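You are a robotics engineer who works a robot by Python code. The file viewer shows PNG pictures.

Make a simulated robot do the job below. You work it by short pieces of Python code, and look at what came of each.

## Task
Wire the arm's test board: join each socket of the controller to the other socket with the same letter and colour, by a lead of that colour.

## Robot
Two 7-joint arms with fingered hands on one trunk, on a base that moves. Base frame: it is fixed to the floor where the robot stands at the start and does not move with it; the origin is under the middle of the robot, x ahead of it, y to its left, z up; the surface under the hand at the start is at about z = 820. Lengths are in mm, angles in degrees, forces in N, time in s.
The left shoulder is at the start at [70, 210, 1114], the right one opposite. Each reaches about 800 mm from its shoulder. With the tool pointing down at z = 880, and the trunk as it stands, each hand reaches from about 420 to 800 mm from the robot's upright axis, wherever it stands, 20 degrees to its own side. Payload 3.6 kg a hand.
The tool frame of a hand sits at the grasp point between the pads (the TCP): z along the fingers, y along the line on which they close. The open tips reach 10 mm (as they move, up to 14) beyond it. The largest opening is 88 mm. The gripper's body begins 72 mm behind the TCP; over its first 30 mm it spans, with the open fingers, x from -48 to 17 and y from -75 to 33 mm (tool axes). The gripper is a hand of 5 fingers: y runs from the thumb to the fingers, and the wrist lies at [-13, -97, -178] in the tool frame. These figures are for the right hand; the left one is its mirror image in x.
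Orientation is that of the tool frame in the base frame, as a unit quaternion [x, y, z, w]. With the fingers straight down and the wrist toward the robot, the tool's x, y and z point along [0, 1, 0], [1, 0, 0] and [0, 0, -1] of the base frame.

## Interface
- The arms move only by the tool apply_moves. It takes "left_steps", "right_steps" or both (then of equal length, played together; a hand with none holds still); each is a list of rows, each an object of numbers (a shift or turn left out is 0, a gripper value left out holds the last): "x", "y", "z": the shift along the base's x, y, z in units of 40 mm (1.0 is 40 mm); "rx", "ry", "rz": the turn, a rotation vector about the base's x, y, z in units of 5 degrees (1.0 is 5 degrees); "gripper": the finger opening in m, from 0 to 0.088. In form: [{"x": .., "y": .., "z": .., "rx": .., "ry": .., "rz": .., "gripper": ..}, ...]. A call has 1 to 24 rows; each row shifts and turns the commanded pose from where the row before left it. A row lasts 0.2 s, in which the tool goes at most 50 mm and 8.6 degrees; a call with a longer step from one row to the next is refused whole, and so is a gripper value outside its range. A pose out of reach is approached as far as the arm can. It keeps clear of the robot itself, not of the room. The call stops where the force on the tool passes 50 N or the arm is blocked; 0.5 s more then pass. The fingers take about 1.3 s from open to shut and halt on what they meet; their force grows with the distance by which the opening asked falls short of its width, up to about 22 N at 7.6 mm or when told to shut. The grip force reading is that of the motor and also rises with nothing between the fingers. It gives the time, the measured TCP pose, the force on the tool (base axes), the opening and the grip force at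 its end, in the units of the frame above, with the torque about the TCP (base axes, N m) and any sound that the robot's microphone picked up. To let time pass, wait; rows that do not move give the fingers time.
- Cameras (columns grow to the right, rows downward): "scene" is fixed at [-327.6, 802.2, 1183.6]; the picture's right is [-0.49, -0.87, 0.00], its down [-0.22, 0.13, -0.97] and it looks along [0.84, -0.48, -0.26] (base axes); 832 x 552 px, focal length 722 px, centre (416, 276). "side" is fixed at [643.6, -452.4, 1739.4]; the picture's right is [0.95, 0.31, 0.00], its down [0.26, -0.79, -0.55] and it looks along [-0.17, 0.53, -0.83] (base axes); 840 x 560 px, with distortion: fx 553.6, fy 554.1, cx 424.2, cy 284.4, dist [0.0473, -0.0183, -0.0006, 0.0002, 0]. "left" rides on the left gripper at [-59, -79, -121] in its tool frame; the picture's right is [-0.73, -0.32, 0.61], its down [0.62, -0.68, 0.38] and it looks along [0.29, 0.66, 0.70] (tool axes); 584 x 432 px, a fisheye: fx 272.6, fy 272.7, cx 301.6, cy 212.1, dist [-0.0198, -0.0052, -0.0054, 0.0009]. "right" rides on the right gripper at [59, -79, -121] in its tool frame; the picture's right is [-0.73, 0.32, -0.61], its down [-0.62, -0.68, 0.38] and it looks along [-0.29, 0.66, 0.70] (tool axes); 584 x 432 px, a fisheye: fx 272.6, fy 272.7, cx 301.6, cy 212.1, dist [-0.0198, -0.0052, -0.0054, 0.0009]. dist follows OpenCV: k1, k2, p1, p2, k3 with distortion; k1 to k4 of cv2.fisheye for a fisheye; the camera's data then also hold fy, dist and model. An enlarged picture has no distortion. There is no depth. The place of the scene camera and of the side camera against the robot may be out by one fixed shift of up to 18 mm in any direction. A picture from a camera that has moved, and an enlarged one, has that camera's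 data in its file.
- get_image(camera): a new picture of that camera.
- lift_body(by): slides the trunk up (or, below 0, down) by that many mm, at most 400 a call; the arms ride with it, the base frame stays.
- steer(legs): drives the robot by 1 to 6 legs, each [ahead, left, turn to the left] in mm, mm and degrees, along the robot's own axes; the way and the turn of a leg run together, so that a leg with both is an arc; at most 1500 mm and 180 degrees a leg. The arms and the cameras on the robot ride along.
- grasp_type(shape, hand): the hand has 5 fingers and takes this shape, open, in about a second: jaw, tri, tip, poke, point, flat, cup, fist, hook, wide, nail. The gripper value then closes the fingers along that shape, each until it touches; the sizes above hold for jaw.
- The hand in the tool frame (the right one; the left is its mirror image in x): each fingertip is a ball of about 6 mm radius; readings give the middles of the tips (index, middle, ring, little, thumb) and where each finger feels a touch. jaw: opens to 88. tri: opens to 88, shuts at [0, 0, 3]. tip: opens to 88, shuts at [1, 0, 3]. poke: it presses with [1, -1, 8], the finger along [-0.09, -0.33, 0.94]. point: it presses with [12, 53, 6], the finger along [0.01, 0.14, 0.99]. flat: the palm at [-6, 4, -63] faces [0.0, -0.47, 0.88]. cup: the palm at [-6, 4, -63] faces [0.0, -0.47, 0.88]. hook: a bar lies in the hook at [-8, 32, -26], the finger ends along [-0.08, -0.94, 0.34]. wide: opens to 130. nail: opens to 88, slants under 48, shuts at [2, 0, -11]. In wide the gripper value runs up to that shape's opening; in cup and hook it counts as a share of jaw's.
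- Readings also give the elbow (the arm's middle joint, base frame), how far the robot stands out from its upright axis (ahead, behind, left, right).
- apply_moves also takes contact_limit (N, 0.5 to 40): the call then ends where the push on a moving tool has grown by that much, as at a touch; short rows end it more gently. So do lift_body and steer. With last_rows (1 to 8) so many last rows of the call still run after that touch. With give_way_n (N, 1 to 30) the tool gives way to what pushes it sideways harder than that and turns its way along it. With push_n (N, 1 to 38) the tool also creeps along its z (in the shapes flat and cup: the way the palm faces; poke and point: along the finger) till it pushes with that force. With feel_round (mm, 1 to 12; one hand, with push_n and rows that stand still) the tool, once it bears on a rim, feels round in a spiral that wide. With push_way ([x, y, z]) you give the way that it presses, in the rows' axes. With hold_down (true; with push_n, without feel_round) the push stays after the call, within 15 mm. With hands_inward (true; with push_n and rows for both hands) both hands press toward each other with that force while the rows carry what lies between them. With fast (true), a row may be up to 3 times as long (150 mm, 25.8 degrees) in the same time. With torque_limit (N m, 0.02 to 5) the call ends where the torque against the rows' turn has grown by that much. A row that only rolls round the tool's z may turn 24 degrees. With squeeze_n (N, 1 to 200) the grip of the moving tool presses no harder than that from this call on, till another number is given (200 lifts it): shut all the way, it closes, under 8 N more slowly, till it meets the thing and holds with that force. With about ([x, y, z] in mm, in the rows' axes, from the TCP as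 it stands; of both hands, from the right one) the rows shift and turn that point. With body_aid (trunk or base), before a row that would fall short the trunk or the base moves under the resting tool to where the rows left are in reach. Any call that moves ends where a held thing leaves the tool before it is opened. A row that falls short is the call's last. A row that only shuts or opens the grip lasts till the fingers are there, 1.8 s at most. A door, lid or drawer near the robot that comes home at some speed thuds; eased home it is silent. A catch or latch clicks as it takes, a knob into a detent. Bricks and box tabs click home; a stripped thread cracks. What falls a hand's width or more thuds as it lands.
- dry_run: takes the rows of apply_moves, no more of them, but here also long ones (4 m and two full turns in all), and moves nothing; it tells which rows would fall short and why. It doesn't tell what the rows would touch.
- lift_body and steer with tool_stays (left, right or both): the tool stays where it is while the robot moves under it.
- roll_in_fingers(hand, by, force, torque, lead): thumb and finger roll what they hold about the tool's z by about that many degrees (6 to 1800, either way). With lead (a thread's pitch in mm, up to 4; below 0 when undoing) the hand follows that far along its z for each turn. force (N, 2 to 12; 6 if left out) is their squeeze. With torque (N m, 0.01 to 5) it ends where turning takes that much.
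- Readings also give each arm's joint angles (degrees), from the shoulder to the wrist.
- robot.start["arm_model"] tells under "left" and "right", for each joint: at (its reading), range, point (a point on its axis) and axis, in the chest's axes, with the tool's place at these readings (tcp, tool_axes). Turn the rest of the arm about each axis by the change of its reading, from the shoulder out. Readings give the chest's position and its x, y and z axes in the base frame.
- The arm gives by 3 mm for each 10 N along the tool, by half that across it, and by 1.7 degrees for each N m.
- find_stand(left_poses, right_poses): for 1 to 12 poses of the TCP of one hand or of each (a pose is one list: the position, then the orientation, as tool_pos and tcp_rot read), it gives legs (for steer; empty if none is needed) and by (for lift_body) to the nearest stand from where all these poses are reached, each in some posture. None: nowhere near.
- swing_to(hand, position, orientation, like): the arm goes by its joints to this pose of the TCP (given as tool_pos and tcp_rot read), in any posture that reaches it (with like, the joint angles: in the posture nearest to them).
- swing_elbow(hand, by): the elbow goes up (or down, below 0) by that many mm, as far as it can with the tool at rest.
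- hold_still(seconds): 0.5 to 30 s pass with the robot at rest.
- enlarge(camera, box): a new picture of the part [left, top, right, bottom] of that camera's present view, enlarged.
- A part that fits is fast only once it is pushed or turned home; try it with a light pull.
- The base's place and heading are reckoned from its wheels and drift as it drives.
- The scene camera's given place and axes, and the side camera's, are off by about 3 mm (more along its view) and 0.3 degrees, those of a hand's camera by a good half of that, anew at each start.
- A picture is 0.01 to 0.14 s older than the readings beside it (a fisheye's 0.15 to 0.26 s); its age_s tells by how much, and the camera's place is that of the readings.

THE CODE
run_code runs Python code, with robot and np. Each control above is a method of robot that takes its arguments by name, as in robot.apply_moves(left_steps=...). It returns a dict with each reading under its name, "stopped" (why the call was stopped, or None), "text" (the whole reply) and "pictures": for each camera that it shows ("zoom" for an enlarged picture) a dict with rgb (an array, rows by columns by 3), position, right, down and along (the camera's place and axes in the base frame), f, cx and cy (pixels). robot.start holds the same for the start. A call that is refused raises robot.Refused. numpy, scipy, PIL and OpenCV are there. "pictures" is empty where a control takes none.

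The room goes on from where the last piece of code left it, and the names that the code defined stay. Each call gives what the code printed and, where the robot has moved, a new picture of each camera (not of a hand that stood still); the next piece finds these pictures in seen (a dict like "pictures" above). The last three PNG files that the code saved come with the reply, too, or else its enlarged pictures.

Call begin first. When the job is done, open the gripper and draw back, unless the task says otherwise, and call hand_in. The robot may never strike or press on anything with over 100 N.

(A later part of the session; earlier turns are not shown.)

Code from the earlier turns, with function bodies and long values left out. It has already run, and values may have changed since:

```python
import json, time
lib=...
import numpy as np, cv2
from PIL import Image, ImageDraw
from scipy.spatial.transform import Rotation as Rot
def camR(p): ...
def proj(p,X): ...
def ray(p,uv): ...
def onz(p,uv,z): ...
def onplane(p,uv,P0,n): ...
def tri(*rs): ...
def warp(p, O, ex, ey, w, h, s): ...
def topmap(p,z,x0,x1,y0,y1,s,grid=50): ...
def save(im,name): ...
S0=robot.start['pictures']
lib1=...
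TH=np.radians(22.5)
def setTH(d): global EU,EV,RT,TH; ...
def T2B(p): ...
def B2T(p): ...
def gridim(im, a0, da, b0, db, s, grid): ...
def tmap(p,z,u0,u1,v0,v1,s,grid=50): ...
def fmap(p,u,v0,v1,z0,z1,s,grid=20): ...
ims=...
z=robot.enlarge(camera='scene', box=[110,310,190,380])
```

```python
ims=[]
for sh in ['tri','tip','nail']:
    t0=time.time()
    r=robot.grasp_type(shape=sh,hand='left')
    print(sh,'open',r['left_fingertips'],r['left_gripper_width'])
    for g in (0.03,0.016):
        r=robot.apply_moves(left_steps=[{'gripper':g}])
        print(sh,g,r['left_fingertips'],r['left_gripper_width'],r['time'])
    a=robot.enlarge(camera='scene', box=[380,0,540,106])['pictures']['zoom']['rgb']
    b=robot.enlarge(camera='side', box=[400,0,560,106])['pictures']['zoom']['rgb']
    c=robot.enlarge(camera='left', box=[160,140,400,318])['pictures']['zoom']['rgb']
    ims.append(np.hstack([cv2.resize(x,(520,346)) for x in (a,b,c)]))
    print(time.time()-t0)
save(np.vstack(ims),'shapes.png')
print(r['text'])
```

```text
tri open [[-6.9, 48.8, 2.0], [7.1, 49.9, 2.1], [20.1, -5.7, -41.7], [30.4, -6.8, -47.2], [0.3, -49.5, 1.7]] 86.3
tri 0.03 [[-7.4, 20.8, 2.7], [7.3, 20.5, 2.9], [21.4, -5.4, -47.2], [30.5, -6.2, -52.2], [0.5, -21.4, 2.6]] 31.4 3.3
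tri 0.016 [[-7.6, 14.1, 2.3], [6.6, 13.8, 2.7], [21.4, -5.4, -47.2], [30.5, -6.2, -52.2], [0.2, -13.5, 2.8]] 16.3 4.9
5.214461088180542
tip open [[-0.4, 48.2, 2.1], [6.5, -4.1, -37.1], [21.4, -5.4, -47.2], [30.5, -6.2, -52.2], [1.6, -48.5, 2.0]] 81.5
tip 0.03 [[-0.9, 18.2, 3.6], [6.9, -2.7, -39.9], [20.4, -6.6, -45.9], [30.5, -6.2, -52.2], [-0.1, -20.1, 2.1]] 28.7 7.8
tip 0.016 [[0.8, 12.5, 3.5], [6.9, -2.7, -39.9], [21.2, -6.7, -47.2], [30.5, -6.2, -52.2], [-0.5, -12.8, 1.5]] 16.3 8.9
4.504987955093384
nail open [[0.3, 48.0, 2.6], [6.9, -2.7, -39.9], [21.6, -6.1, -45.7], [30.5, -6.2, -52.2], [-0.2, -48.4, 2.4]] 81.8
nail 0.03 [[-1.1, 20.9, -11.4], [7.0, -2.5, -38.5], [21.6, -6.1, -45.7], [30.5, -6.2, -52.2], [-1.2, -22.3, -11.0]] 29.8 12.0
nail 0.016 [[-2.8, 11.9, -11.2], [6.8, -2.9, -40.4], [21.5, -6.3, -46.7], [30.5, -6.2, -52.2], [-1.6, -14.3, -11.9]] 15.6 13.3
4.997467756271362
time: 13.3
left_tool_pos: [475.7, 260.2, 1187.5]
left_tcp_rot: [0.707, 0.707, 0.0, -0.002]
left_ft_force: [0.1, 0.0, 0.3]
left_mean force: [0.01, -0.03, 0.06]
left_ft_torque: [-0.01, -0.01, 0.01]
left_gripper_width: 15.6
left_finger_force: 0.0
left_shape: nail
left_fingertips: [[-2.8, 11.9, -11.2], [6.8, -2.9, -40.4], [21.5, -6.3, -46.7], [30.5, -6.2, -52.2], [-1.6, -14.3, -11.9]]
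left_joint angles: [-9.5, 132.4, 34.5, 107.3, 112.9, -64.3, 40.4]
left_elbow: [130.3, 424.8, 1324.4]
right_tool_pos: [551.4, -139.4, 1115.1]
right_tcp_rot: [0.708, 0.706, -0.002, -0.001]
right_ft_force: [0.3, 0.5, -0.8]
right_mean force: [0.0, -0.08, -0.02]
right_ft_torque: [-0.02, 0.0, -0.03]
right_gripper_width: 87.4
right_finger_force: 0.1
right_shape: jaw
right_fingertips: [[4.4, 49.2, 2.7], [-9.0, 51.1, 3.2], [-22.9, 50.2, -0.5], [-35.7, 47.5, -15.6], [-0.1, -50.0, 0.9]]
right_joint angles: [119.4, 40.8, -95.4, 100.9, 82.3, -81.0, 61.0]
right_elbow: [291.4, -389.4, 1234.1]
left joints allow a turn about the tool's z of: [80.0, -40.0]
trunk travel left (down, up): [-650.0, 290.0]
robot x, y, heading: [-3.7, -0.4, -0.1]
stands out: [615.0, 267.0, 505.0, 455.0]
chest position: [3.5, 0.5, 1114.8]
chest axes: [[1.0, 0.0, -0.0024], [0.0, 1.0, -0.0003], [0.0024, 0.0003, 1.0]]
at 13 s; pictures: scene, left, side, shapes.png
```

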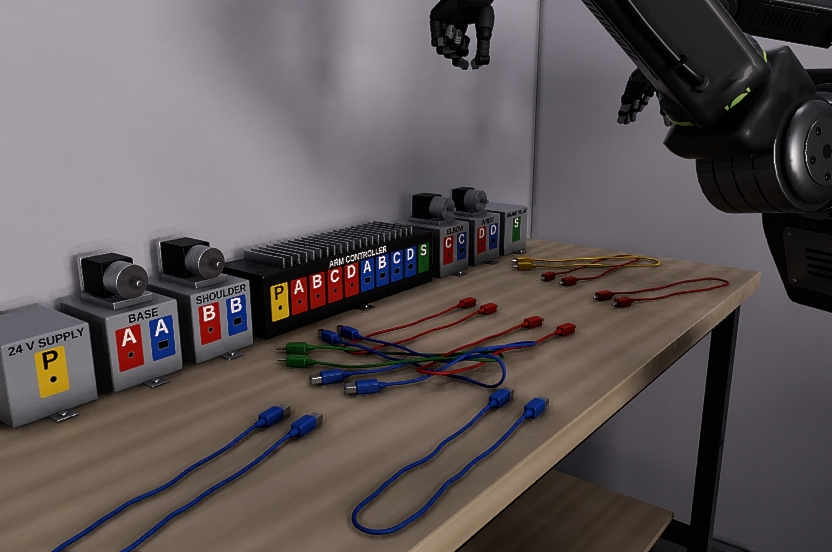

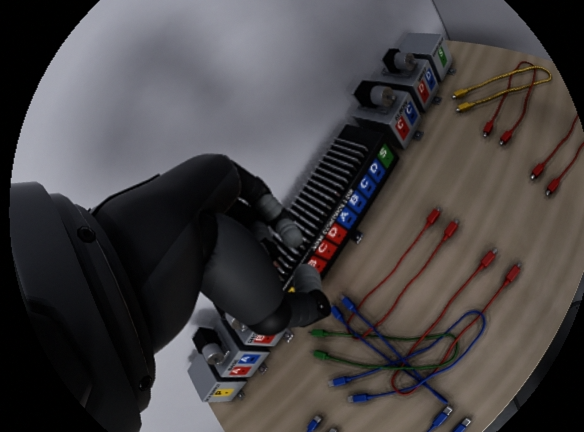

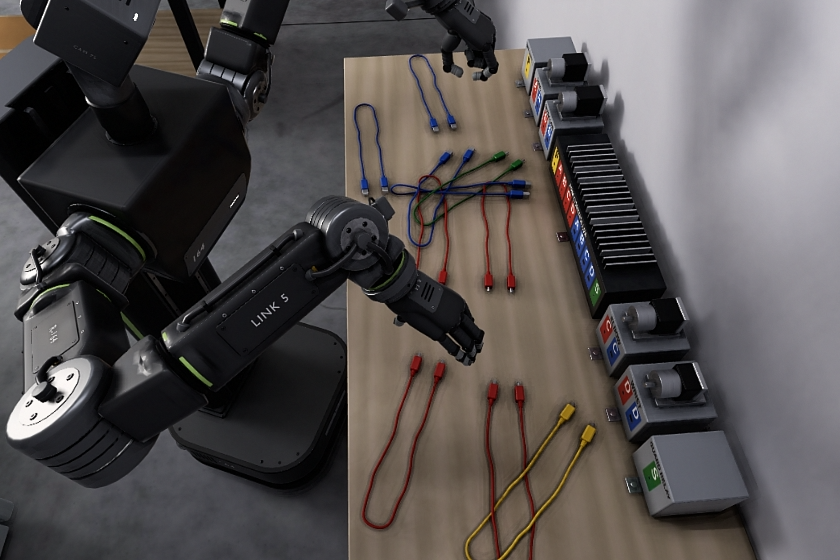

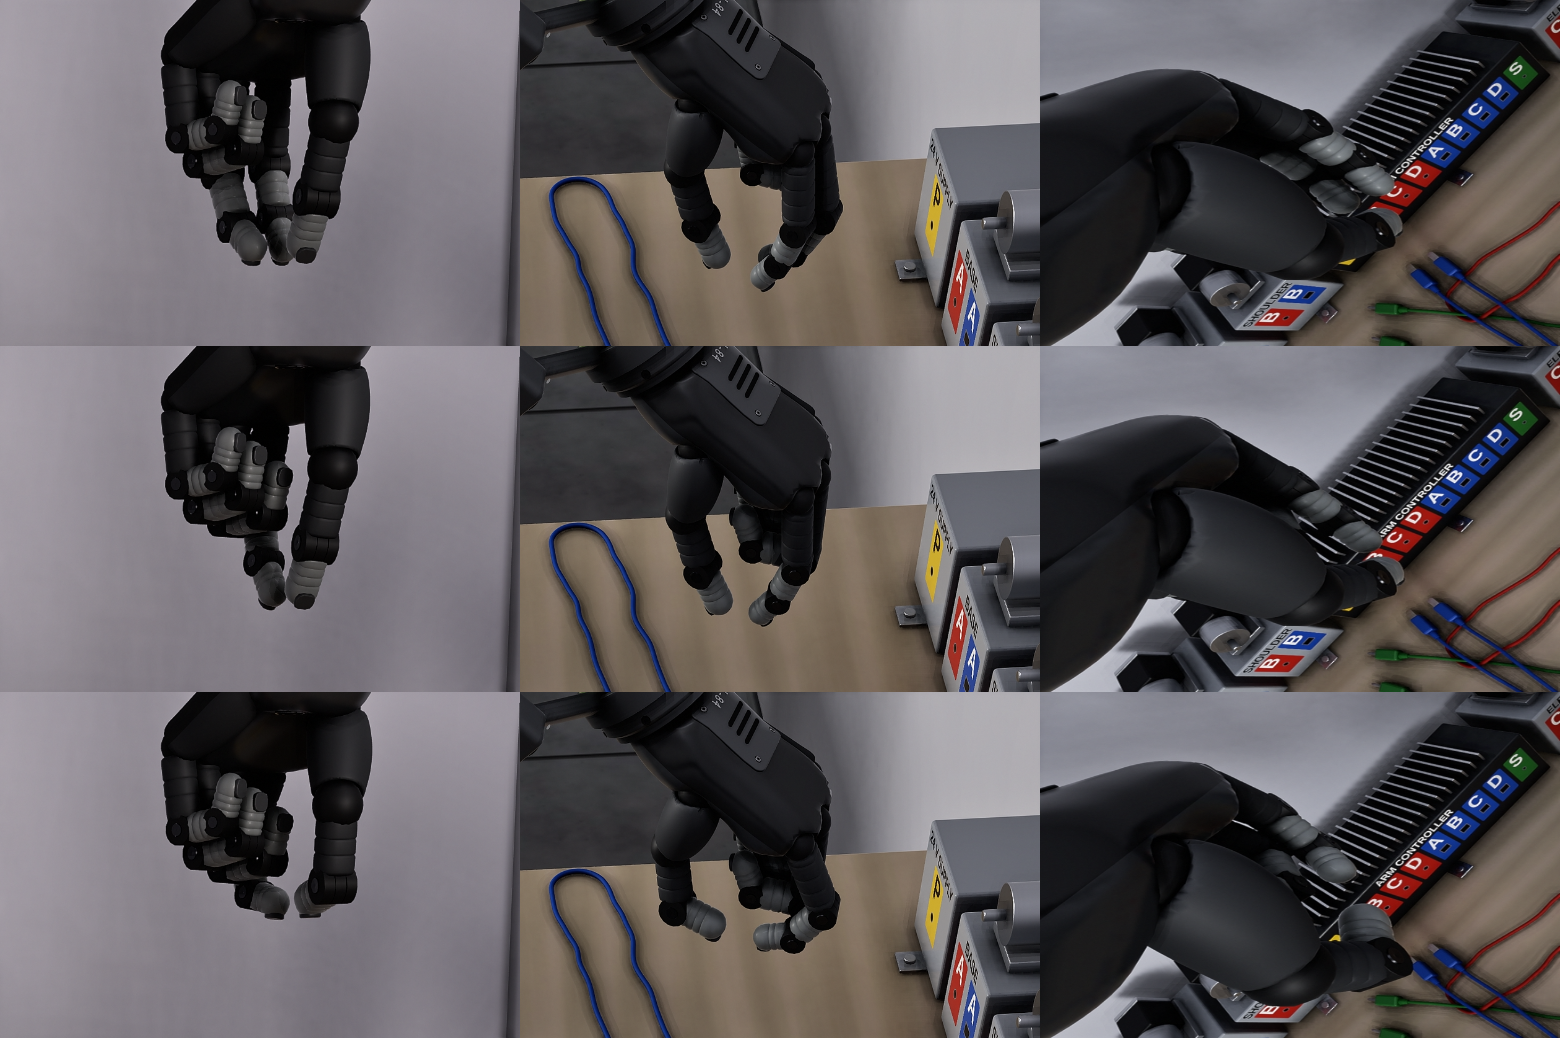

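```python
lib2=r'''
from scipy.optimize import least_squares
AM=robot.start['arm_model']
def fk_chest(h,q,full=False):
    m=AM[h]; R=np.eye(3); t=np.zeros(3); pts=[]
    for i in range(7):
        a=np.array(m['axis'][i]); a/=np.linalg.norm(a); p=np.array(m['point'][i]); pts.append(R@p+t)
        Ri=Rot.from_rotvec(a*np.radians(q[i]-m['at'][i])).as_matrix()
        t=t+R@(p-Ri@p); R=R@Ri
    A=np.array(m['tool_axes']).T
    out=(R@np.array(m['tcp'])+t, R@A)
    return out+(np.array(pts),) if full else out
def ik_chest(h,P,R,q0,wreg=0.02):
    rg=np.array(AM[h]['range'],float); mid=rg.mean(1); half=(rg[:,1]-rg[:,0])/2
    def f(q):
        p,r=fk_chest(h,q)
        return np.r_[p-P, 200*Rot.from_matrix(r@R.T).as_rotvec(), wreg*50*((q-mid)/half)**3]
    s=least_squares(f,np.clip(q0,rg[:,0]+1e-3,rg[:,1]-1e-3),bounds=(rg[:,0],rg[:,1]),max_nfev=60)
    e=np.linalg.norm(s.fun[:6]); mg=np.minimum(s.x-rg[:,0],rg[:,1]-s.x)
    return s.x,e,mg
def toolR(h,yaw=0,tilt=15,roll=0):
    # yaw: direction of the plug (deg from EU to the left); returns the tool's axes (columns) in the table frame
    d=np.array([1.,0,0]); c,s=np.cos(np.radians(tilt)),np.sin(np.radians(tilt))
    z=np.array([s,0,-c]); x=np.array([c,0,s])*(1 if h=='right' else -1); y=np.cross(z,x)
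    return Rot.from_euler('z',yaw,degrees=True).as_matrix()@Rot.from_euler('x',roll,degrees=True).as_matrix()@np.array([x,y,z]).T
'''
open('/workdir/lib2.py','w').write(lib2); exec(lib2)
print(fk_chest('right',AM['right']['at'],True)[2])
print(B2T(S0['scene']['position']),B2T(S0['side']['position']))
save(tmap(S0['side'],250,-400,500,-600,600,0.8,100),'base250.png')
z=robot.enlarge(camera='scene', box=[400,250,832,552]); save(z['pictures']['zoom']['rgb'],'z1.png')
z=robot.enlarge(camera='side', box=[130,280,430,520]); save(np.clip(z['pictures']['zoom']['rgb']*2.0,0,255).astype(np.uint8),'z2.png')
for h,v in (('right',-300),('right',0),('left',200),('left',500)):
    R=RT@toolR(h); q=Rot.from_matrix(R).as_quat()
    pose=list(T2B([760,v,865]))+list(q)
    r=robot.find_stand(**{h+'_poses':[[float(a) for a in pose]]}); print(h,v,r['text'])
```

```text
[[  67.3 -142.8    0.3]
 [  67.3 -210.7    0.2]
 [ 127.8 -270.9   34.5]
 [ 287.  -389.5  121.4]
 [ 353.7 -323.6  148.6]
 [ 448.2 -152.6  181. ]
 [ 481.5 -152.6  137.2]]
[   7.35  866.48 1183.6 ] [ 419.16 -665.73 1739.4 ]
right -300 legs: [[75.0, 0.0, 0.0], [0.0, 0.0, 60.0]]
by: 0.0
right 0 legs: [[75.0, 75.0, 0.0], [0.0, 0.0, 60.0]]
by: 0.0
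left 200 legs: [[75.0, 75.0, 0.0]]
by: 0.0
left 500 legs: [[75.0, 150.0, 0.0]]
by: 0.0
at 13 s; pictures: scene, side, base250.png, z1.png, z2.png
```

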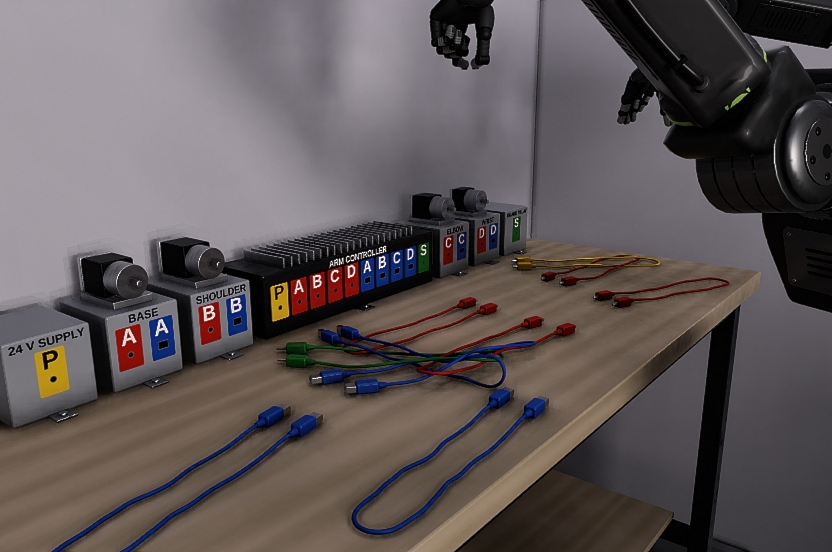

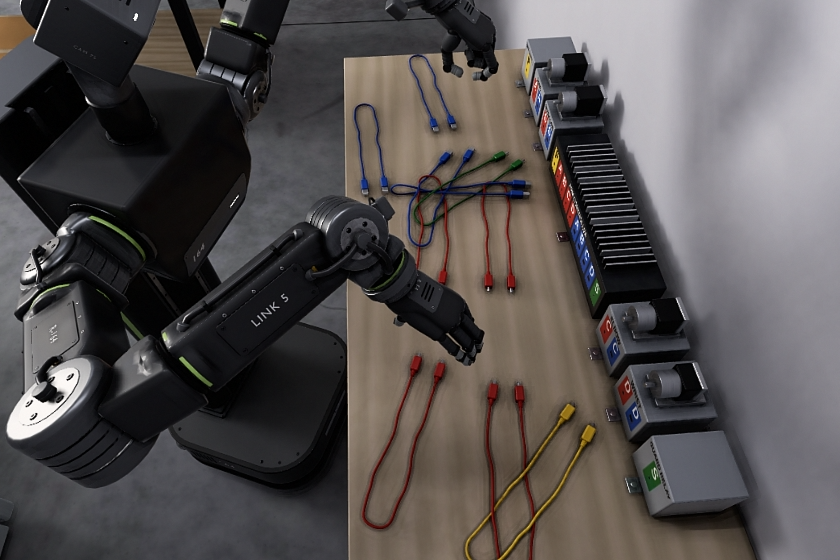

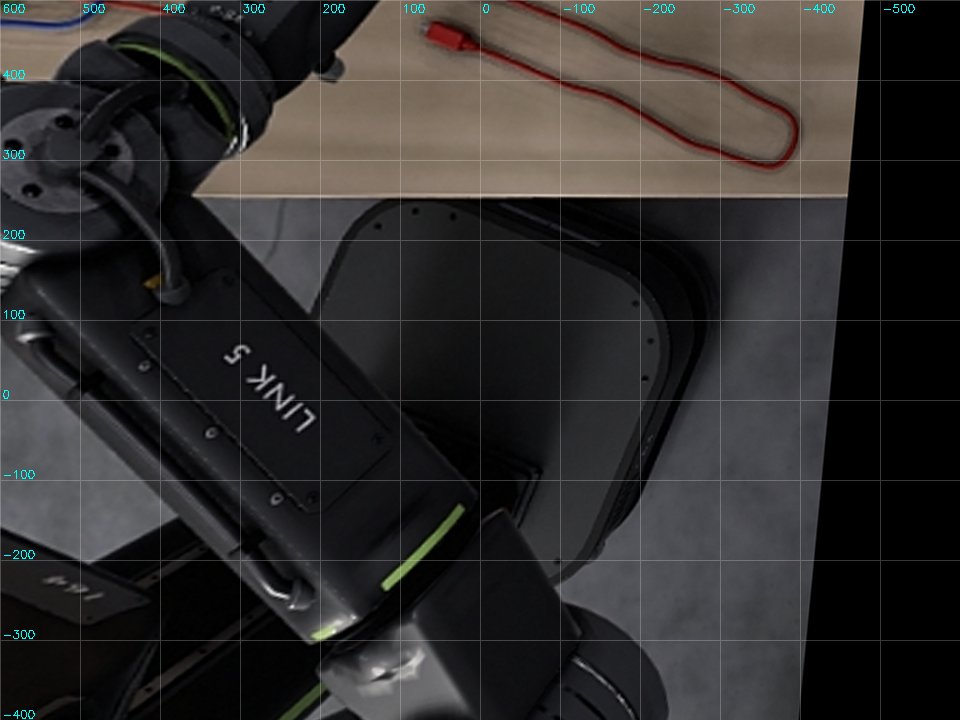

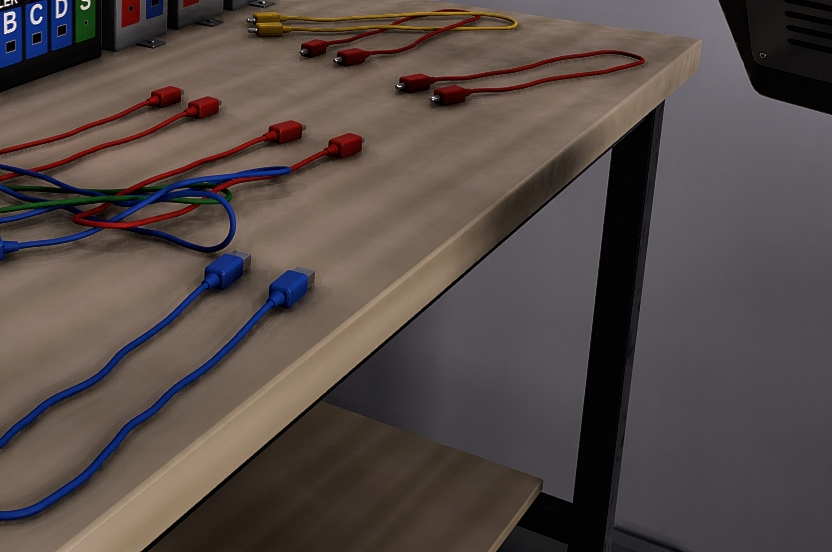

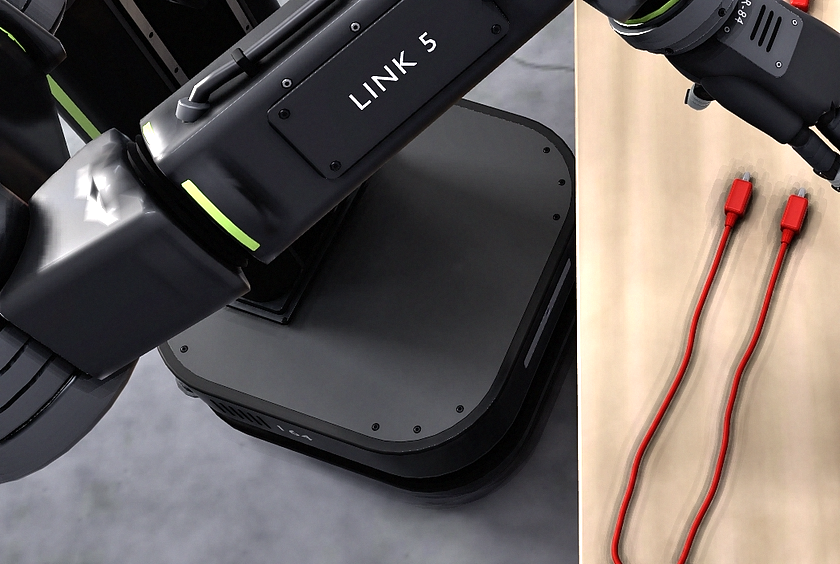

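```python
for v in (-600,-570,-540):
    print(B2T(onplane(S0['scene'],(673,512),T2B([0,v,0]),EV)), B2T(onplane(S0['scene'],(716,400),T2B([0,v,0]),EV)))
print('chest bottom',B2T(onplane(S0['scene'],(790,300),T2B([130,0,0]),EU)))
def rate(h,base,head,zc,P,R):
    # base (u,v), head: deg relative to the table
    Rb=Rot.from_euler('z',head,degrees=True).as_matrix()
    Pc=Rb.T@(np.array(P,float)-np.array([base[0],base[1],zc])); Rc=Rb.T@R
    best=None
    for q0 in ([40,30,-30,80,0,0,0],[60,40,-70,90,60,-40,30],AM['right']['at']):
        q0=np.array(q0,float)
        if h=='left': q0=q0*np.array([1,1,-1,1,-1,1,-1])
        q,e,mg=ik_chest(h,Pc,Rc,q0)
        sc=min(mg.min(),60)-e*10
        if best is None or sc>best[0]: best=(sc,q,e,mg)
    return best
t0=time.time()
for head in (0,20,35):
  for zc in (1115,1250):
    print('head',head,'zc',zc)
    for dv in (-500,-350,-200,-50,100):
        b=rate('right',(100,0),head,zc,[760,dv,865],toolR('right'))
        print('   ',dv,b[1].round(0),round(b[2],1),b[3].min().round(0))
print(time.time()-t0)
```

```text
[ 419.04 -600.    263.02] [ 356.77 -600.    550.33]
[ 410.62 -570.    281.85] [ 349.63 -570.    563.29]
[ 402.2  -540.    300.68] [ 342.48 -540.    576.24]
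chest bottom [130.   113.84 979.86]
head 0 zc 1115
    -500 [ 69.   1.  57.  46. -74. -64.  61.] 0.0 17.0
    -350 [  99.   29. -128.   62.   74.  -75.  134.] 0.0 6.0
    -200 [ 101.    8. -136.   58.   88.  -78.  144.] 0.0 3.0
    -50 [  96.  -17. -147.   32.  108.  -81.  140.] 6.5 0.0
    100 [  91.  -23. -124.   30.   87.  -81.  147.] 62.5 0.0
head 0 zc 1250
    -500 [ 62.  16.  27.  11. -55. -52.  91.] 5.9 9.0
    -350 [ 52.  -9.  38.  43. -69. -64.  87.] 0.0 14.0
    -200 [ 51. -18.  23.  36. -68. -75. 104.] 0.0 5.0
    -50 [  69.  -18. -102.   11.   51.  -77.  137.] 22.5 4.0
    100 [ 67. -23. -90.  21.  38. -79. 146.] 78.4 0.0
head 20 zc 1115
    -500 [ 66.  13.  76.  69. -71. -60.  40.] 0.1 21.0
    -350 [ 71. -12.  80.  85. -86. -57.  48.] 0.0 11.0
    -200 [ 113.   40. -145.   85.   81.  -79.  157.] 0.0 2.0
    -50 [ 109.   14. -147.   70.  100.  -79.  160.] 0.0 0.0
    100 [ 101.   -6. -147.   45.  111.  -81.  155.] 22.4 0.0
head 20 zc 1250
    -500 [ 46.  19.  68.  52. -58. -55.  60.] 0.0 26.0
    -350 [ 50.  -6.  70.  71. -72. -56.  64.] 0.0 17.0
    -200 [ 44. -18.  52.  71. -76. -69.  83.] 0.0 5.0
    -50 [  85.   14. -134.   53.   83.  -78.  162.] 0.0 3.0
    100 [ 65. -21.  51.  11. -94. -81. 136.] 24.3 0.0
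head 35 zc 1115
    -500 [ 75.  30.  96.  75. -78. -49.  25.] 0.0 32.0
    -350 [ 77.   4.  93.  94. -83. -50.  34.] 0.0 27.0
    -200 [-44. 131.   0.  98.  86. -67. 164.] 0.0 8.0
    -50 [ 58. -23.  57.  86. -90. -81.  78.] 12.0 0.0
    100 [ 100.  -23.  133.   56. -164.  -68.  126.] 8.7 0.0
head 35 zc 1250
    -500 [ 12.  86. -57.  59.  60. -48. 129.] 0.0 33.0
    -350 [ 51.   5.  88.  81. -67. -52.  50.] 0.1 28.0
    -200 [ 50. -13.  78.  85. -79. -58.  70.] 0.0 10.0
    -50 [ 51. -23.  68.  75. -91. -67.  93.] 0.0 0.0
    100 [  66.  -22.   85.   40. -120.  -73.  124.] 0.0 1.0
10.381210803985596
at 13 s; pictures: none, as the robot has not moved
```

```python
lib3=r'''
def _rod(a,t):
    K=np.array([[0,-a[2],a[1]],[a[2],0,-a[0]],[-a[1],a[0],0]]); return np.eye(3)+np.sin(t)*K+(1-np.cos(t))*K@K
_AM={h:dict(ax=np.array(AM[h]['axis'])/np.linalg.norm(AM[h]['axis'],axis=1)[:,None],pt=np.array(AM[h]['point']),at=np.array(AM[h]['at']),rg=np.array(AM[h]['range'],float),tcp=np.array(AM[h]['tcp']),A=Rot.from_matrix(np.array(AM[h]['tool_axes']).T).as_matrix()) for h in AM}
def fkJ(h,q):
    m=_AM[h]; R=np.eye(3); t=np.zeros(3); P=np.zeros((7,3)); A=np.zeros((7,3))
    for i in range(7):
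        p=m['pt'][i]; P[i]=R@p+t; A[i]=R@m['ax'][i]
        Ri=_rod(m['ax'][i],np.radians(q[i]-m['at'][i])); t=t+R@(p-Ri@p); R=R@Ri
    x=R@m['tcp']+t
    J=np.vstack([np.cross(A,x-P).T,200*A.T])*np.pi/180
    return x,R@m['A'],J,P
def ik2(h,P,R,q0,n=40):
    rg=_AM[h]['rg']; q=np.array(q0,float)
    for it in range(n):
        x,r,J,_=fkJ(h,q); e=np.r_[P-x,200*cv2.Rodrigues(R@r.T)[0].ravel()]
        en=np.linalg.norm(e)
        if en>120: e*=120/en
        Ji=J.T@np.linalg.inv(J@J.T+0.05*np.eye(6))
        g=np.exp(-(q-rg[:,0])/12)-np.exp(-(rg[:,1]-q)/12)
        g=g/(np.abs(g).max()+0.02)*(6 if it<n-6 else 0)
        q=np.clip(q+Ji@e+(np.eye(7)-Ji@J)@g,rg[:,0],rg[:,1])
    x,r,J,_=fkJ(h,q); e=np.linalg.norm(np.r_[P-x,200*cv2.Rodrigues(R@r.T)[0].ravel()])
    return q,e,np.minimum(q-rg[:,0],rg[:,1]-q)
MIR=np.array([1,1,-1,1,-1,1,-1])
SEEDS=[[50,10,70,70,-70,-50,50],[20,80,-55,60,60,-50,120]]
def rate(h,base,head,zc,P,R,seeds=None):
    Rb=Rot.from_euler('z',head,degrees=True).as_matrix()
    Pc=Rb.T@(np.array(P,float)-np.array([base[0],base[1],zc])); Rc=Rb.T@R
    out=[]
    for q0 in (seeds or SEEDS):
        q0=np.array(q0,float)
        if h=='left' and seeds is None: q0=q0*MIR
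        q,e,mg=ik2(h,Pc,Rc,q0); out.append((mg.min()-e*3,q))
    return out
'''
open('/workdir/lib3.py','w').write(lib3); exec(lib3)
t0=time.time()
for head in (20,35,50,65):
  for zc in (1150,1250,1350):
    print('head',head,'zc',zc,[ tuple(int(max(-9,o[0])) for o in rate('right',(90,0),head,zc,[760,dv,865],toolR('right'))) for dv in (-600,-500,-400,-300,-200,-100,0)])
print(time.time()-t0)
for yaw in (-30,45,90,135,180):
  print('yaw',yaw)
  for u in (400,550,700):
    print('  u',u,[ tuple(int(max(-9,o[0])) for o in rate('right',(90,0),40,1230,[u,dv,832],toolR('right',yaw))) for dv in (-600,-500,-400,-300,-200,-100,0,100,200)])
```

```text
head 20 zc 1150 [(30, 21), (37, 7), (20, -9), (7, -9), (0, 0), (-9, 0), (-9, -9)]
head 20 zc 1250 [(-9, -9), (40, 20), (23, 7), (12, 0), (4, 0), (0, 0), (0, -9)]
head 20 zc 1350 [(-9, -9), (-9, -9), (34, 22), (21, 10), (13, 3), (13, 3), (-9, -9)]
head 35 zc 1150 [(34, 35), (41, 30), (37, 12), (21, -9), (7, -9), (0, -9), (-9, -7)]
head 35 zc 1250 [(-9, -9), (39, 32), (38, 17), (22, 2), (10, -9), (3, -1), (0, 0)]
head 35 zc 1350 [(-9, -9), (5, 5), (41, 26), (27, 13), (17, 3), (11, -3), (11, -9)]
head 50 zc 1150 [(23, -9), (35, 37), (38, 26), (38, 15), (26, 7), (12, -9), (4, -9)]
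head 50 zc 1250 [(-9, -9), (32, 45), (35, 18), (36, 10), (26, 4), (14, -9), (7, -9)]
head 50 zc 1350 [(-9, -9), (-6, -6), (37, 22), (39, 13), (28, 9), (19, 0), (14, -8)]
head 65 zc 1150 [(-9, -9), (11, 14), (31, 33), (35, 13), (36, 6), (34, 0), (22, -9)]
head 65 zc 1250 [(-9, -9), (26, -9), (25, 20), (28, 1), (31, -9), (33, -9), (23, -9)]
head 65 zc 1350 [(-9, -9), (-9, -9), (32, 31), (32, -1), (34, -9), (32, -9), (26, -6)]
2.9268057346343994
yaw -30
  u 400 [(18, 6), (17, 2), (14, -9), (5, -9), (-9, -9), (-9, -9), (-9, -9), (-9, -9), (-9, -9)]
  u 550 [(26, 8), (27, -9), (27, -9), (12, -9), (-9, -9), (-9, -9), (-9, -9), (-9, -9), (-9, -9)]
  u 700 [(-1, -1), (32, 21), (35, 6), (28, -9), (15, -9), (5, -9), (2, -9), (-9, -9), (-9, -9)]
yaw 45
  u 400 [(20, -9), (15, -9), (2, -9), (-9, -9), (-9, -9), (-9, -9), (3, 3), (-9, -9), (-9, -9)]
  u 550 [(19, 1), (13, 8), (7, 8), (6, 8), (-9, -4), (5, -9), (1, -9), (-9, -9), (-9, -9)]
  u 700 [(20, 20), (15, 6), (12, 23), (17, 18), (8, 23), (3, 5), (8, -9), (5, -9), (3, 0)]
yaw 90
  u 400 [(2, 2), (10, -9), (12, -9), (4, -9), (0, 5), (-9, -9), (-9, -8), (8, 7), (6, 5)]
  u 550 [(-9, -9), (16, 6), (19, 9), (20, 8), (17, 15), (10, 11), (11, 11), (8, 0), (6, -9)]
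  u 700 [(-9, -9), (12, 26), (20, 49), (20, 16), (9, 36), (3, 36), (9, 32), (11, 22), (13, 18)]
yaw 135
  u 400 [(-9, -9), (-9, 6), (1, 4), (4, 3), (6, 7), (5, 5), (1, 1), (6, 6), (10, 12)]
  u 550 [(-9, -9), (-9, -9), (7, 16), (12, 14), (16, 11), (21, 23), (20, 20), (10, 24), (9, 34)]
  u 700 [(-9, -9), (-9, -9), (-9, 0), (18, 34), (27, 53), (32, 33), (20, 52), (4, 54), (9, 50)]
yaw 180
  u 400 [(-9, -9), (-9, -9), (-9, 21), (-9, 26), (1, 22), (8, 13), (11, 11), (16, 16), (15, 28)]
  u 550 [(-9, -9), (-9, -9), (-9, 7), (3, 26), (11, 40), (22, 39), (35, -9), (28, 41), (19, 46)]
  u 700 [(-9, -9), (-9, -9), (-9, -9), (-9, -9), (3, 7), (10, 17), (12, 28), (10, 26), (2, 25)]
at 13 s; pictures: none, as the robot has not moved
```

```python
lib4=r'''
ST={}
def upd(r):
    for k,v in r.items():
        if k not in ('pictures','text'): ST[k]=v
    ST['text']=r.get('text'); return r
def pose(h):
    return B2T(ST[h+'_tool_pos']), RT.T@Rot.from_quat(ST[h+'_tcp_rot']).as_matrix()
def basepose():
    x,y,a=ST['robot x, y, heading']; p=B2T([x,y,0]); return p[0],p[1],a-np.degrees(TH)
def rows_to(P0,R0,P1,R1,step=40,astep=7,nmin=1):
    d=T2B(np.asarray(P1,float)-P0); w=np.degrees(RT@Rot.from_matrix(R1@R0.T).as_rotvec())
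    n=int(max(nmin,np.ceil(np.linalg.norm(d)/step),np.ceil(np.linalg.norm(w)/astep)))
    return [dict(x=d[0]/40/n,y=d[1]/40/n,z=d[2]/40/n,rx=w[0]/5/n,ry=w[1]/5/n,rz=w[2]/5/n) for i in range(n)]
def mv(h,rows,**kw):
    rows=[{k:float(v) for k,v in r.items()} for r in rows]
    for i in range(0,len(rows),24):
        r=upd(robot.apply_moves(**{h+'_steps':rows[i:i+24]},**kw))
        if r['stopped']: print('STOPPED:',r['stopped']); break
    for l in r['text'].split('\n'):
        if any(w in l for w in ('sound','click','thud','short','heard')) and 'STOPPED' not in l: print('  >>',l)
    return r
def path_rows(h,wps,step=40,astep=7):
    P,R=pose(h); rows=[]
    for P1,R1 in wps:
        R1=R if R1 is None else R1; P1=P if P1 is None else np.asarray(P1,float)
        rows+=rows_to(P,R,P1,R1,step,astep); P,R=P1,R1
    return rows,P,R
def perr(h,P1,R1):
    P,R=pose(h); return np.asarray(P1,float)-P, np.degrees(Rot.from_matrix(R1@R.T).as_rotvec())
def go(h,P1=None,R1=None,step=40,astep=7,via=(),fix=True,q=False,**kw):
    rows,P1,R1=path_rows(h,list(via)+[(P1,R1)],step,astep)
    r=mv(h,rows,**kw)
    e,w=perr(h,P1,R1)
    if fix and not r['stopped'] and (0.7<np.linalg.norm(e)<6 or 0.5<np.linalg.norm(w)<3):
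        r=mv(h,path_rows(h,[(P1,R1)])[0],**kw); e,w=perr(h,P1,R1)
    if not q or np.linalg.norm(e)>2 or np.linalg.norm(w)>1.5: print('go',h,pose(h)[0].round(1),'err',e.round(1),w.round(1),'q',np.round(ST[h+'_joint angles']).astype(int))
    return r
def dry(h,wps):
    rows,P,R=path_rows(h,wps,100,20)
    return robot.dry_run(**{h+'_steps':[{k:float(v) for k,v in r.items()} for r in rows]})['text']
def quatB(R): return [float(a) for a in Rot.from_matrix(RT@R).as_quat()]
def swing(h,P,R,like=None):
    kw={} if like is None else dict(like=[float(a) for a in like])
    r=upd(robot.swing_to(hand=h,position=[float(a) for a in T2B(P)],orientation=quatB(R),**kw))
    print('swing',h,r['stopped'],pose(h)[0].round(1),np.round(ST[h+'_joint angles']).astype(int)); return r
def drive(u,v,head,**kw):
    u0,v0,h0=basepose(); d=Rot.from_euler('z',-h0,degrees=True).apply([u-u0,v-v0,0]); legs=[]
    if np.hypot(d[0],d[1])>3: legs.append([float(d[0]),float(d[1]),0.])
    if abs(head-h0)>0.7: legs.append([0.,0.,float(head-h0)])
    if not legs: return
    r=upd(robot.steer(legs=legs,**kw)); print('drive',r['stopped'],np.round(basepose(),1)); return r
def trunk(z,**kw):
    r=upd(robot.lift_body(by=float(z-ST['chest position'][2]),**kw)); print('trunk',r['stopped'],ST['chest position'][2]); return r
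def grip(h,mm,n=1,**kw):
    return mv(h,[{'gripper':mm/1000}]+[{}]*(n-1),**kw)
def pic(c): return robot.get_image(camera=c)['pictures'][c]
LASTP={}
def zoomat(c,X,half,base=None):
    # enlarged picture round table point X ; half = half width in px of the plain picture
    b=base or pic(c); H,W=b['rgb'].shape[:2]; uv=proj(b,T2B(X)); hh=half*H/W
    cx=np.clip(uv[0],half,W-half); cy=np.clip(uv[1],hh,H-hh)
    return robot.enlarge(camera=c,box=[int(round(cx-half)),int(round(cy-hh)),int(round(cx+half)),int(round(cy+hh))])['pictures']['zoom']
'''
open('/workdir/lib4.py','w').write(lib4); exec(lib4)
upd(robot.grasp_type(shape='tri',hand='left')); upd(robot.grasp_type(shape='tri',hand='right'))
print('wall corner',B2T(onplane(S0['scene'],(538,100),T2B([900,0,0]),EU)), 'floor line', B2T(onz(S0['scene'],(740,545),0)))
trunk(1290)
P,R=pose('right'); print(P)
go('right',P+B2T([-150,-90,-60]),R)
drive(85,-50,-45)
print(ST['text'])
```

```text
wall corner [ 900.   -787.94 1141.75] floor line [ 344.52 -975.02    0.  ]
trunk None 1287.2
[ 455.51 -341.21 1289.8 ]
go right [ 276.9 -366.5 1232.8] err [ 5.5  0.1 -3. ] [-0.   0.1 -0.1] q [ 143   72 -117  140   84  -79   67]
drive None [ 88.2 -50.3 -45.1]
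time: 22.9
left_tool_pos: [636.5, 48.7, 1363.8]
left_tcp_rot: [0.83, 0.558, 0.0, 0.0]
left_ft_force: [-0.3, 0.7, 0.4]
left_ft_torque: [-0.02, -0.03, 0.04]
left_gripper_width: 82.5
left_finger_force: 0.0
left_shape: tri
left_fingertips: [[-8.4, 46.8, 3.9], [7.8, 51.1, 3.0], [21.5, -5.7, -46.2], [31.5, -6.5, -51.4], [-0.3, -49.8, 1.0]]
left_joint angles: [-9.6, 132.5, 34.5, 107.2, 113.0, -64.3, 40.4]
left_elbow: [378.7, 331.3, 1505.9]
right_tool_pos: [378.5, -375.9, 1233.6]
right_tcp_rot: [0.831, 0.557, 0.0, -0.001]
right_ft_force: [0.2, 0.7, 0.2]
right_ft_torque: [0.0, -0.01, -0.03]
right_gripper_width: 86.2
right_finger_force: 0.0
right_shape: tri
right_fingertips: [[6.6, 48.4, 1.4], [-7.1, 49.8, 3.1], [-21.0, -6.1, -47.2], [-31.2, -7.6, -50.5], [-0.1, -50.0, 0.9]]
right_joint angles: [142.8, 72.3, -116.9, 139.7, 84.0, -78.8, 66.9]
right_elbow: [52.6, -526.0, 1373.9]
trunk travel left (down, up): [-825.0, 115.0]
robot x, y, heading: [100.8, -12.4, -22.4]
stands out: [539.0, 267.0, 505.0, 561.0]
chest position: [99.5, -13.3, 1288.6]
chest axes: [[0.9258, -0.3781, -0.0013], [0.3781, 0.9258, -0.0002], [0.0012, -0.0003, 1.0]]
at 23 s; pictures: scene, right, left, side
```

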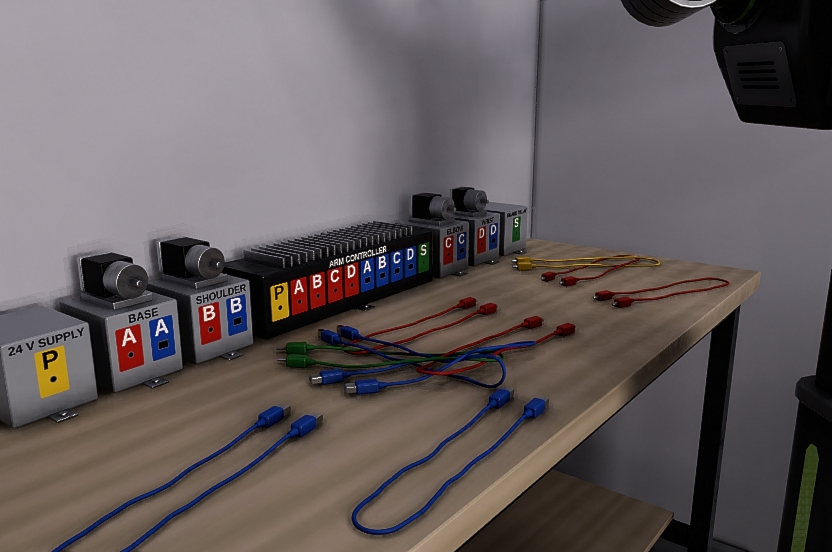

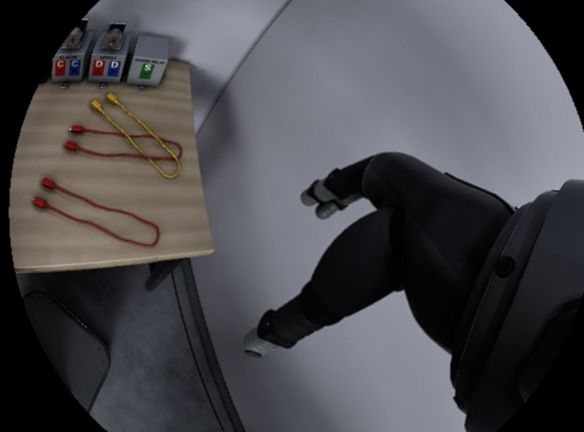

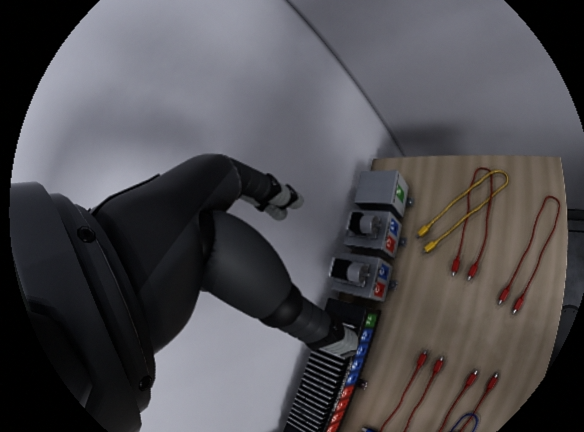

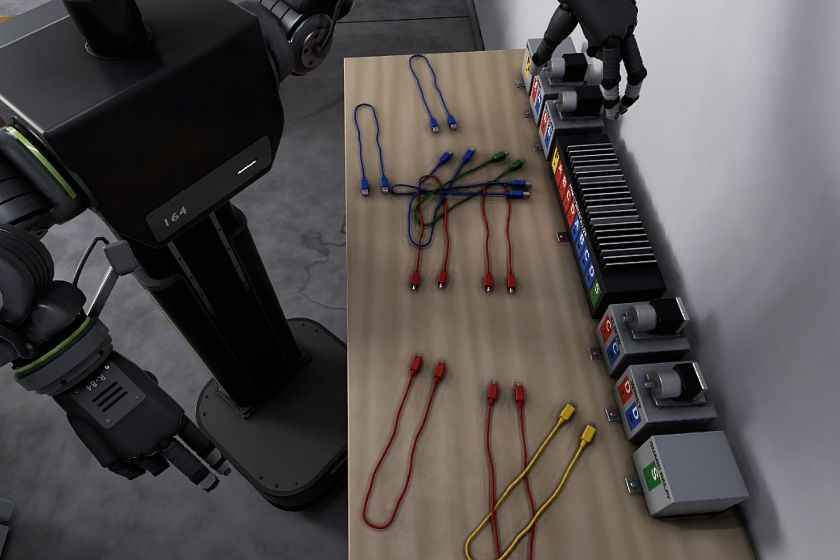

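```python
def bestq(h,P,R):
    u,v,hd=basepose(); o=rate(h,(u,v),hd,ST['chest position'][2],P,R); return o
P=[620,200,1020]; R=toolR('left')
o=bestq('left',P,R); print(o)
o2=bestq('left',[760,200,865],R); print(o2)
swing('left',P,R,like=o[0][1])
grip('left',30)
print(dry('left',[([760,200,865],R)]))
```

```text
[(np.float64(2.8673816454740417), array([ -15.55,  132.24,  -47.8 ,  131.35,   63.23,  -52.99, -169.13])), (np.float64(-1028.0516780053777), array([ -66.  ,   51.14,   88.78,  127.81,   73.45,  -81.  , -172.  ]))]
[(np.float64(-226.56363474703727), array([  91.64,   77.69, -147.  ,   81.79,   60.62,  -61.37, -172.  ])), (np.float64(-285.45597746198456), array([ -66.  ,  125.2 ,   -9.16,   82.39,   82.88,  -37.46, -172.  ]))]
swing left None [ 620.1  201.  1020. ] [ -17  133  -48  131   63  -51 -168]
left hand would fall short: row 3 (row 3: joint 1, 7 at its end (1 is at the shoulder); short by 42.0 mm and 0.0 degrees; another posture of the arm reaches the last pose; with body_aid the robot looks for a place from which the rows are in reach)
left fingertips at the last pose, as now bent (base frame): [[623.0, 499.0, 864.0], [611.0, 494.0, 859.0], [596.0, 459.0, 904.0], [587.0, 454.0, 907.0], [633.0, 458.0, 863.0]]
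at 28 s; pictures: scene, left, side
```

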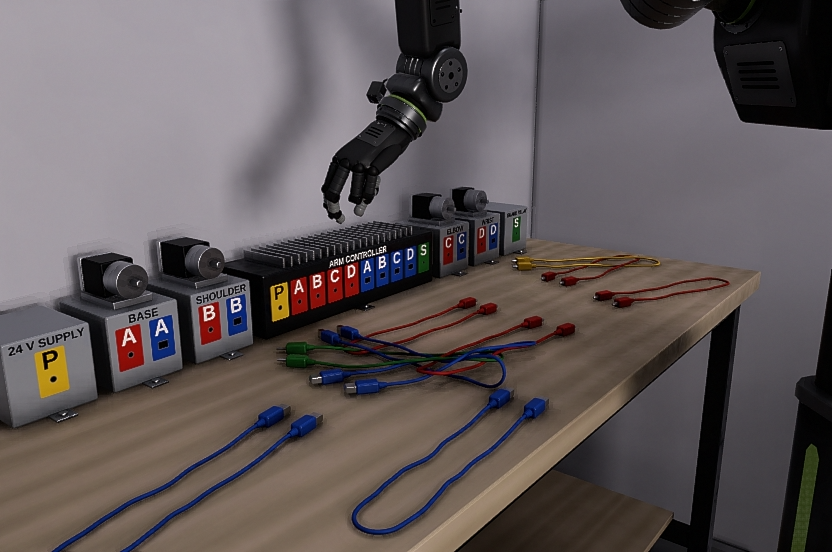

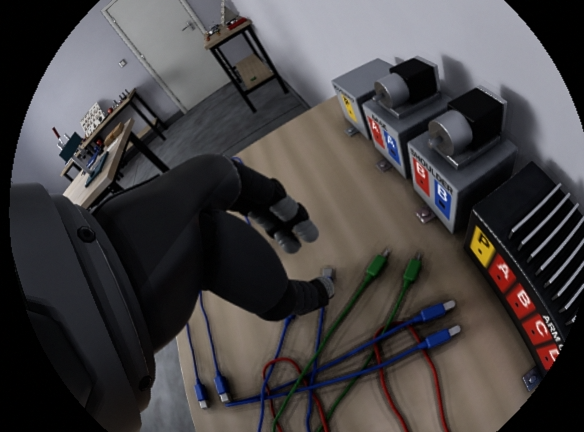

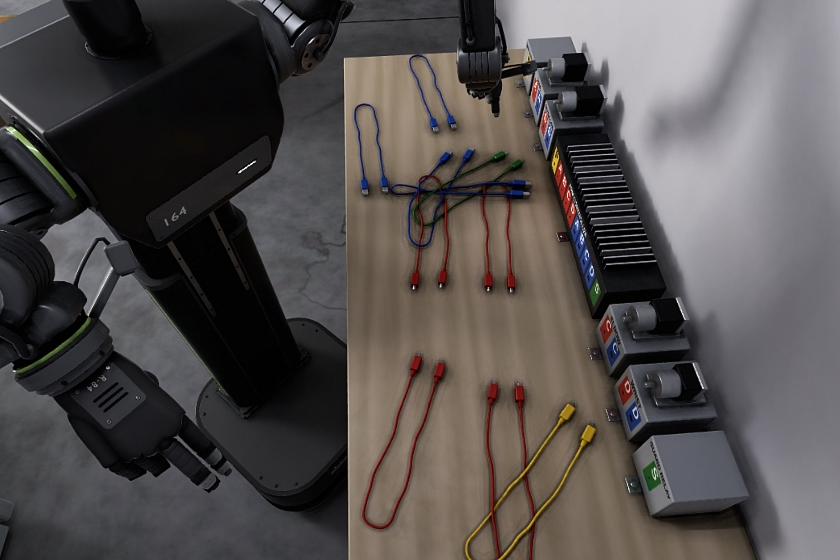

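```python
MIR=np.ones(7)
open('/workdir/lib3.py','a').write('\nMIR=np.ones(7)\n')
for P,yaw in (([620,200,1020],0),([760,200,865],0),([760,400,865],0),([760,0,865],0),([680,280,832],30),([580,300,832],60),([620,-60,832],-90),([450,-50,832],-90),([550,410,832],-90),([380,220,832],-90)):
    print(P,yaw,[(int(a),b.round(0)) for a,b in bestq('left',P,toolR('left',yaw))])
```

```text
[620, 200, 1020] 0 [(12, array([ 81.,  -8., 106., 131., -63., -44.,  11.])), (-21, array([ 32., 116., -72., 131.,  57., -80., 172.]))]
[760, 200, 865] 0 [(28, array([ 59.,   5., 107.,  81., -82., -38.,  58.])), (8, array([ 22.,  81., -63.,  81.,  50., -72., 158.]))]
[760, 400, 865] 0 [(37, array([ 40.,  33., 107.,  58., -62., -44.,  46.])), (30, array([  3.,  87., -67.,  58.,  69., -38., 141.]))]
[760, 0, 865] 0 [(8, array([ 54., -14.,  86.,  75., -95., -57.,  93.])), (-13, array([  72.,   57., -114.,   75.,   64.,  -81.,  172.]))]
[680, 280, 832] 30 [(32, array([ 55.,  13., 114.,  78., -95., -46.,  87.])), (-53, array([  3.,  83., -55.,  78.,  66., -71., 172.]))]
[580, 300, 832] 60 [(24, array([  58.,   16.,  123.,   86., -102.,  -54.,  105.])), (-276, array([  3.,  90., -67.,  86.,  89., -65., 172.]))]
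[620, -60, 832] -90 [(22, array([-17.,   0.,  25., 113.,   5., -59.,  28.])), (26, array([  7.,  73., -57., 113.,  -0., -54., 125.]))]
[450, -50, 832] -90 [(12, array([-48.,  -3.,   6., 131., -15., -47.,  51.])), (3, array([-12.,  63., -59., 131., -24., -78., 132.]))]
[550, 410, 832] -90 [(20, array([-43.,  20.,  76.,  65.,  86., -61., -48.])), (4, array([ 107.,  143., -142.,   65.,  -26.,   32.,  110.]))]
[380, 220, 832] -90 [(-95, array([-48., -23.,  70., 116.,  74., -56., -43.])), (-135, array([-31.,  82., -88., 116., -63., -80., 172.]))]
at 28 s; pictures: none, as the robot has not moved
```

```python
def fkT(h,q):
    x,r,J,Pj=fkJ(h,q); C=np.array(ST['chest axes']).T; c=np.array(ST['chest position'])
    return B2T(C@x+c), RT.T@C@r, B2T(Pj@C.T+c)
def jpath(h,q1):
    q0=np.array(ST[h+'_joint angles'])
    for t in np.linspace(0,1,7):
        x,r,Pj=fkT(h,q0+(np.array(q1)-q0)*t); print('  tcp',x.round(0),'elbow',Pj[3].round(0),'wrist',Pj[5].round(0))
P=[620,280,1020]; R=toolR('left')
o=bestq('left',P,R); print(o[0]); jpath('left',o[0][1])
```

```text
(np.float64(18.013841840809167), array([ 83.3 ,   9.59, 108.26, 125.99, -54.79, -44.45,  -7.5 ]))
  tcp [ 618.  201. 1020.] elbow [ 504.  165. 1470.] wrist [ 560.  104. 1189.]
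  tcp [ 721.  -69. 1120.] elbow [ 505.  234. 1398.] wrist [ 578.   -8. 1251.]
  tcp [ 724. -142. 1433.] elbow [ 516.  251. 1310.] wrist [ 562.  -27. 1391.]
  tcp [ 636.   72. 1656.] elbow [ 539.  213. 1233.] wrist [ 520.   74. 1490.]
  tcp [ 564.  363. 1575.] elbow [ 564.  128. 1189.] wrist [ 493.  212. 1460.]
  tcp [ 577.  456. 1280.] elbow [ 573.   14. 1193.] wrist [ 514.  268. 1325.]
  tcp [ 617.  282. 1020.] elbow [ 547. -102. 1245.] wrist [ 560.  184. 1188.]
at 28 s; pictures: none, as the robot has not moved
```

```python
P=[600,330,1040]; R=toolR('left')
o=bestq('left',P,R); print(o[0])
try: swing('left',P,R,like=o[0][1])
except robot.Refused as e: print('refused',e)
print(ST['text'])
```

```text
(np.float64(18.533170954896512), array([ 87.97,  20.75, 106.16, 125.47, -52.34, -46.68, -20.54]))
refused it found no way there; nothing moved
time: 28.1
left_tool_pos: [494.7, 424.6, 1020.1]
left_tcp_rot: [-0.195, 0.973, 0.025, 0.125]
left_ft_force: [0.3, 0.2, -0.6]
left_mean force: [0.05, 0.13, 0.03]
left_ft_torque: [0.01, -0.03, -0.01]
left_gripper_width: 28.8
left_finger_force: 0.1
left_shape: tri
left_fingertips: [[-7.4, 20.6, 3.1], [6.5, 20.4, 4.8], [21.5, -5.7, -46.2], [29.9, -7.1, -51.4], [-0.2, -21.1, 1.8]]
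left_joint angles: [-17.1, 133.4, -47.4, 131.4, 63.3, -51.3, -168.5]
left_elbow: [402.3, 346.2, 1467.9]
right_tool_pos: [379.1, -375.6, 1232.3]
right_tcp_rot: [0.831, 0.557, 0.0, -0.001]
right_ft_force: [0.5, -0.6, -0.2]
right_mean force: [-0.09, -0.08, -0.07]
right_ft_torque: [0.01, -0.01, -0.01]
right_gripper_width: 86.2
right_finger_force: 0.2
right_shape: tri
right_fingertips: [[6.6, 48.4, 1.4], [-7.1, 49.8, 3.1], [-21.0, -6.1, -47.2], [-31.2, -7.6, -50.5], [-0.1, -50.0, 0.9]]
right_joint angles: [142.7, 72.2, -116.9, 139.6, 84.0, -78.7, 66.8]
right_elbow: [54.3, -528.8, 1376.5]
left joints allow a turn about the tool's z of: [120.0, -280.0]
trunk travel left (down, up): [-825.0, 115.0]
robot x, y, heading: [100.8, -12.5, -22.4]
stands out: [462.0, 267.0, 590.0, 561.0]
chest position: [99.8, -13.3, 1288.7]
chest axes: [[0.9259, -0.3779, -0.0015], [0.3779, 0.9259, -0.0003], [0.0015, -0.0002, 1.0]]
at 28 s; pictures: scene, side
```

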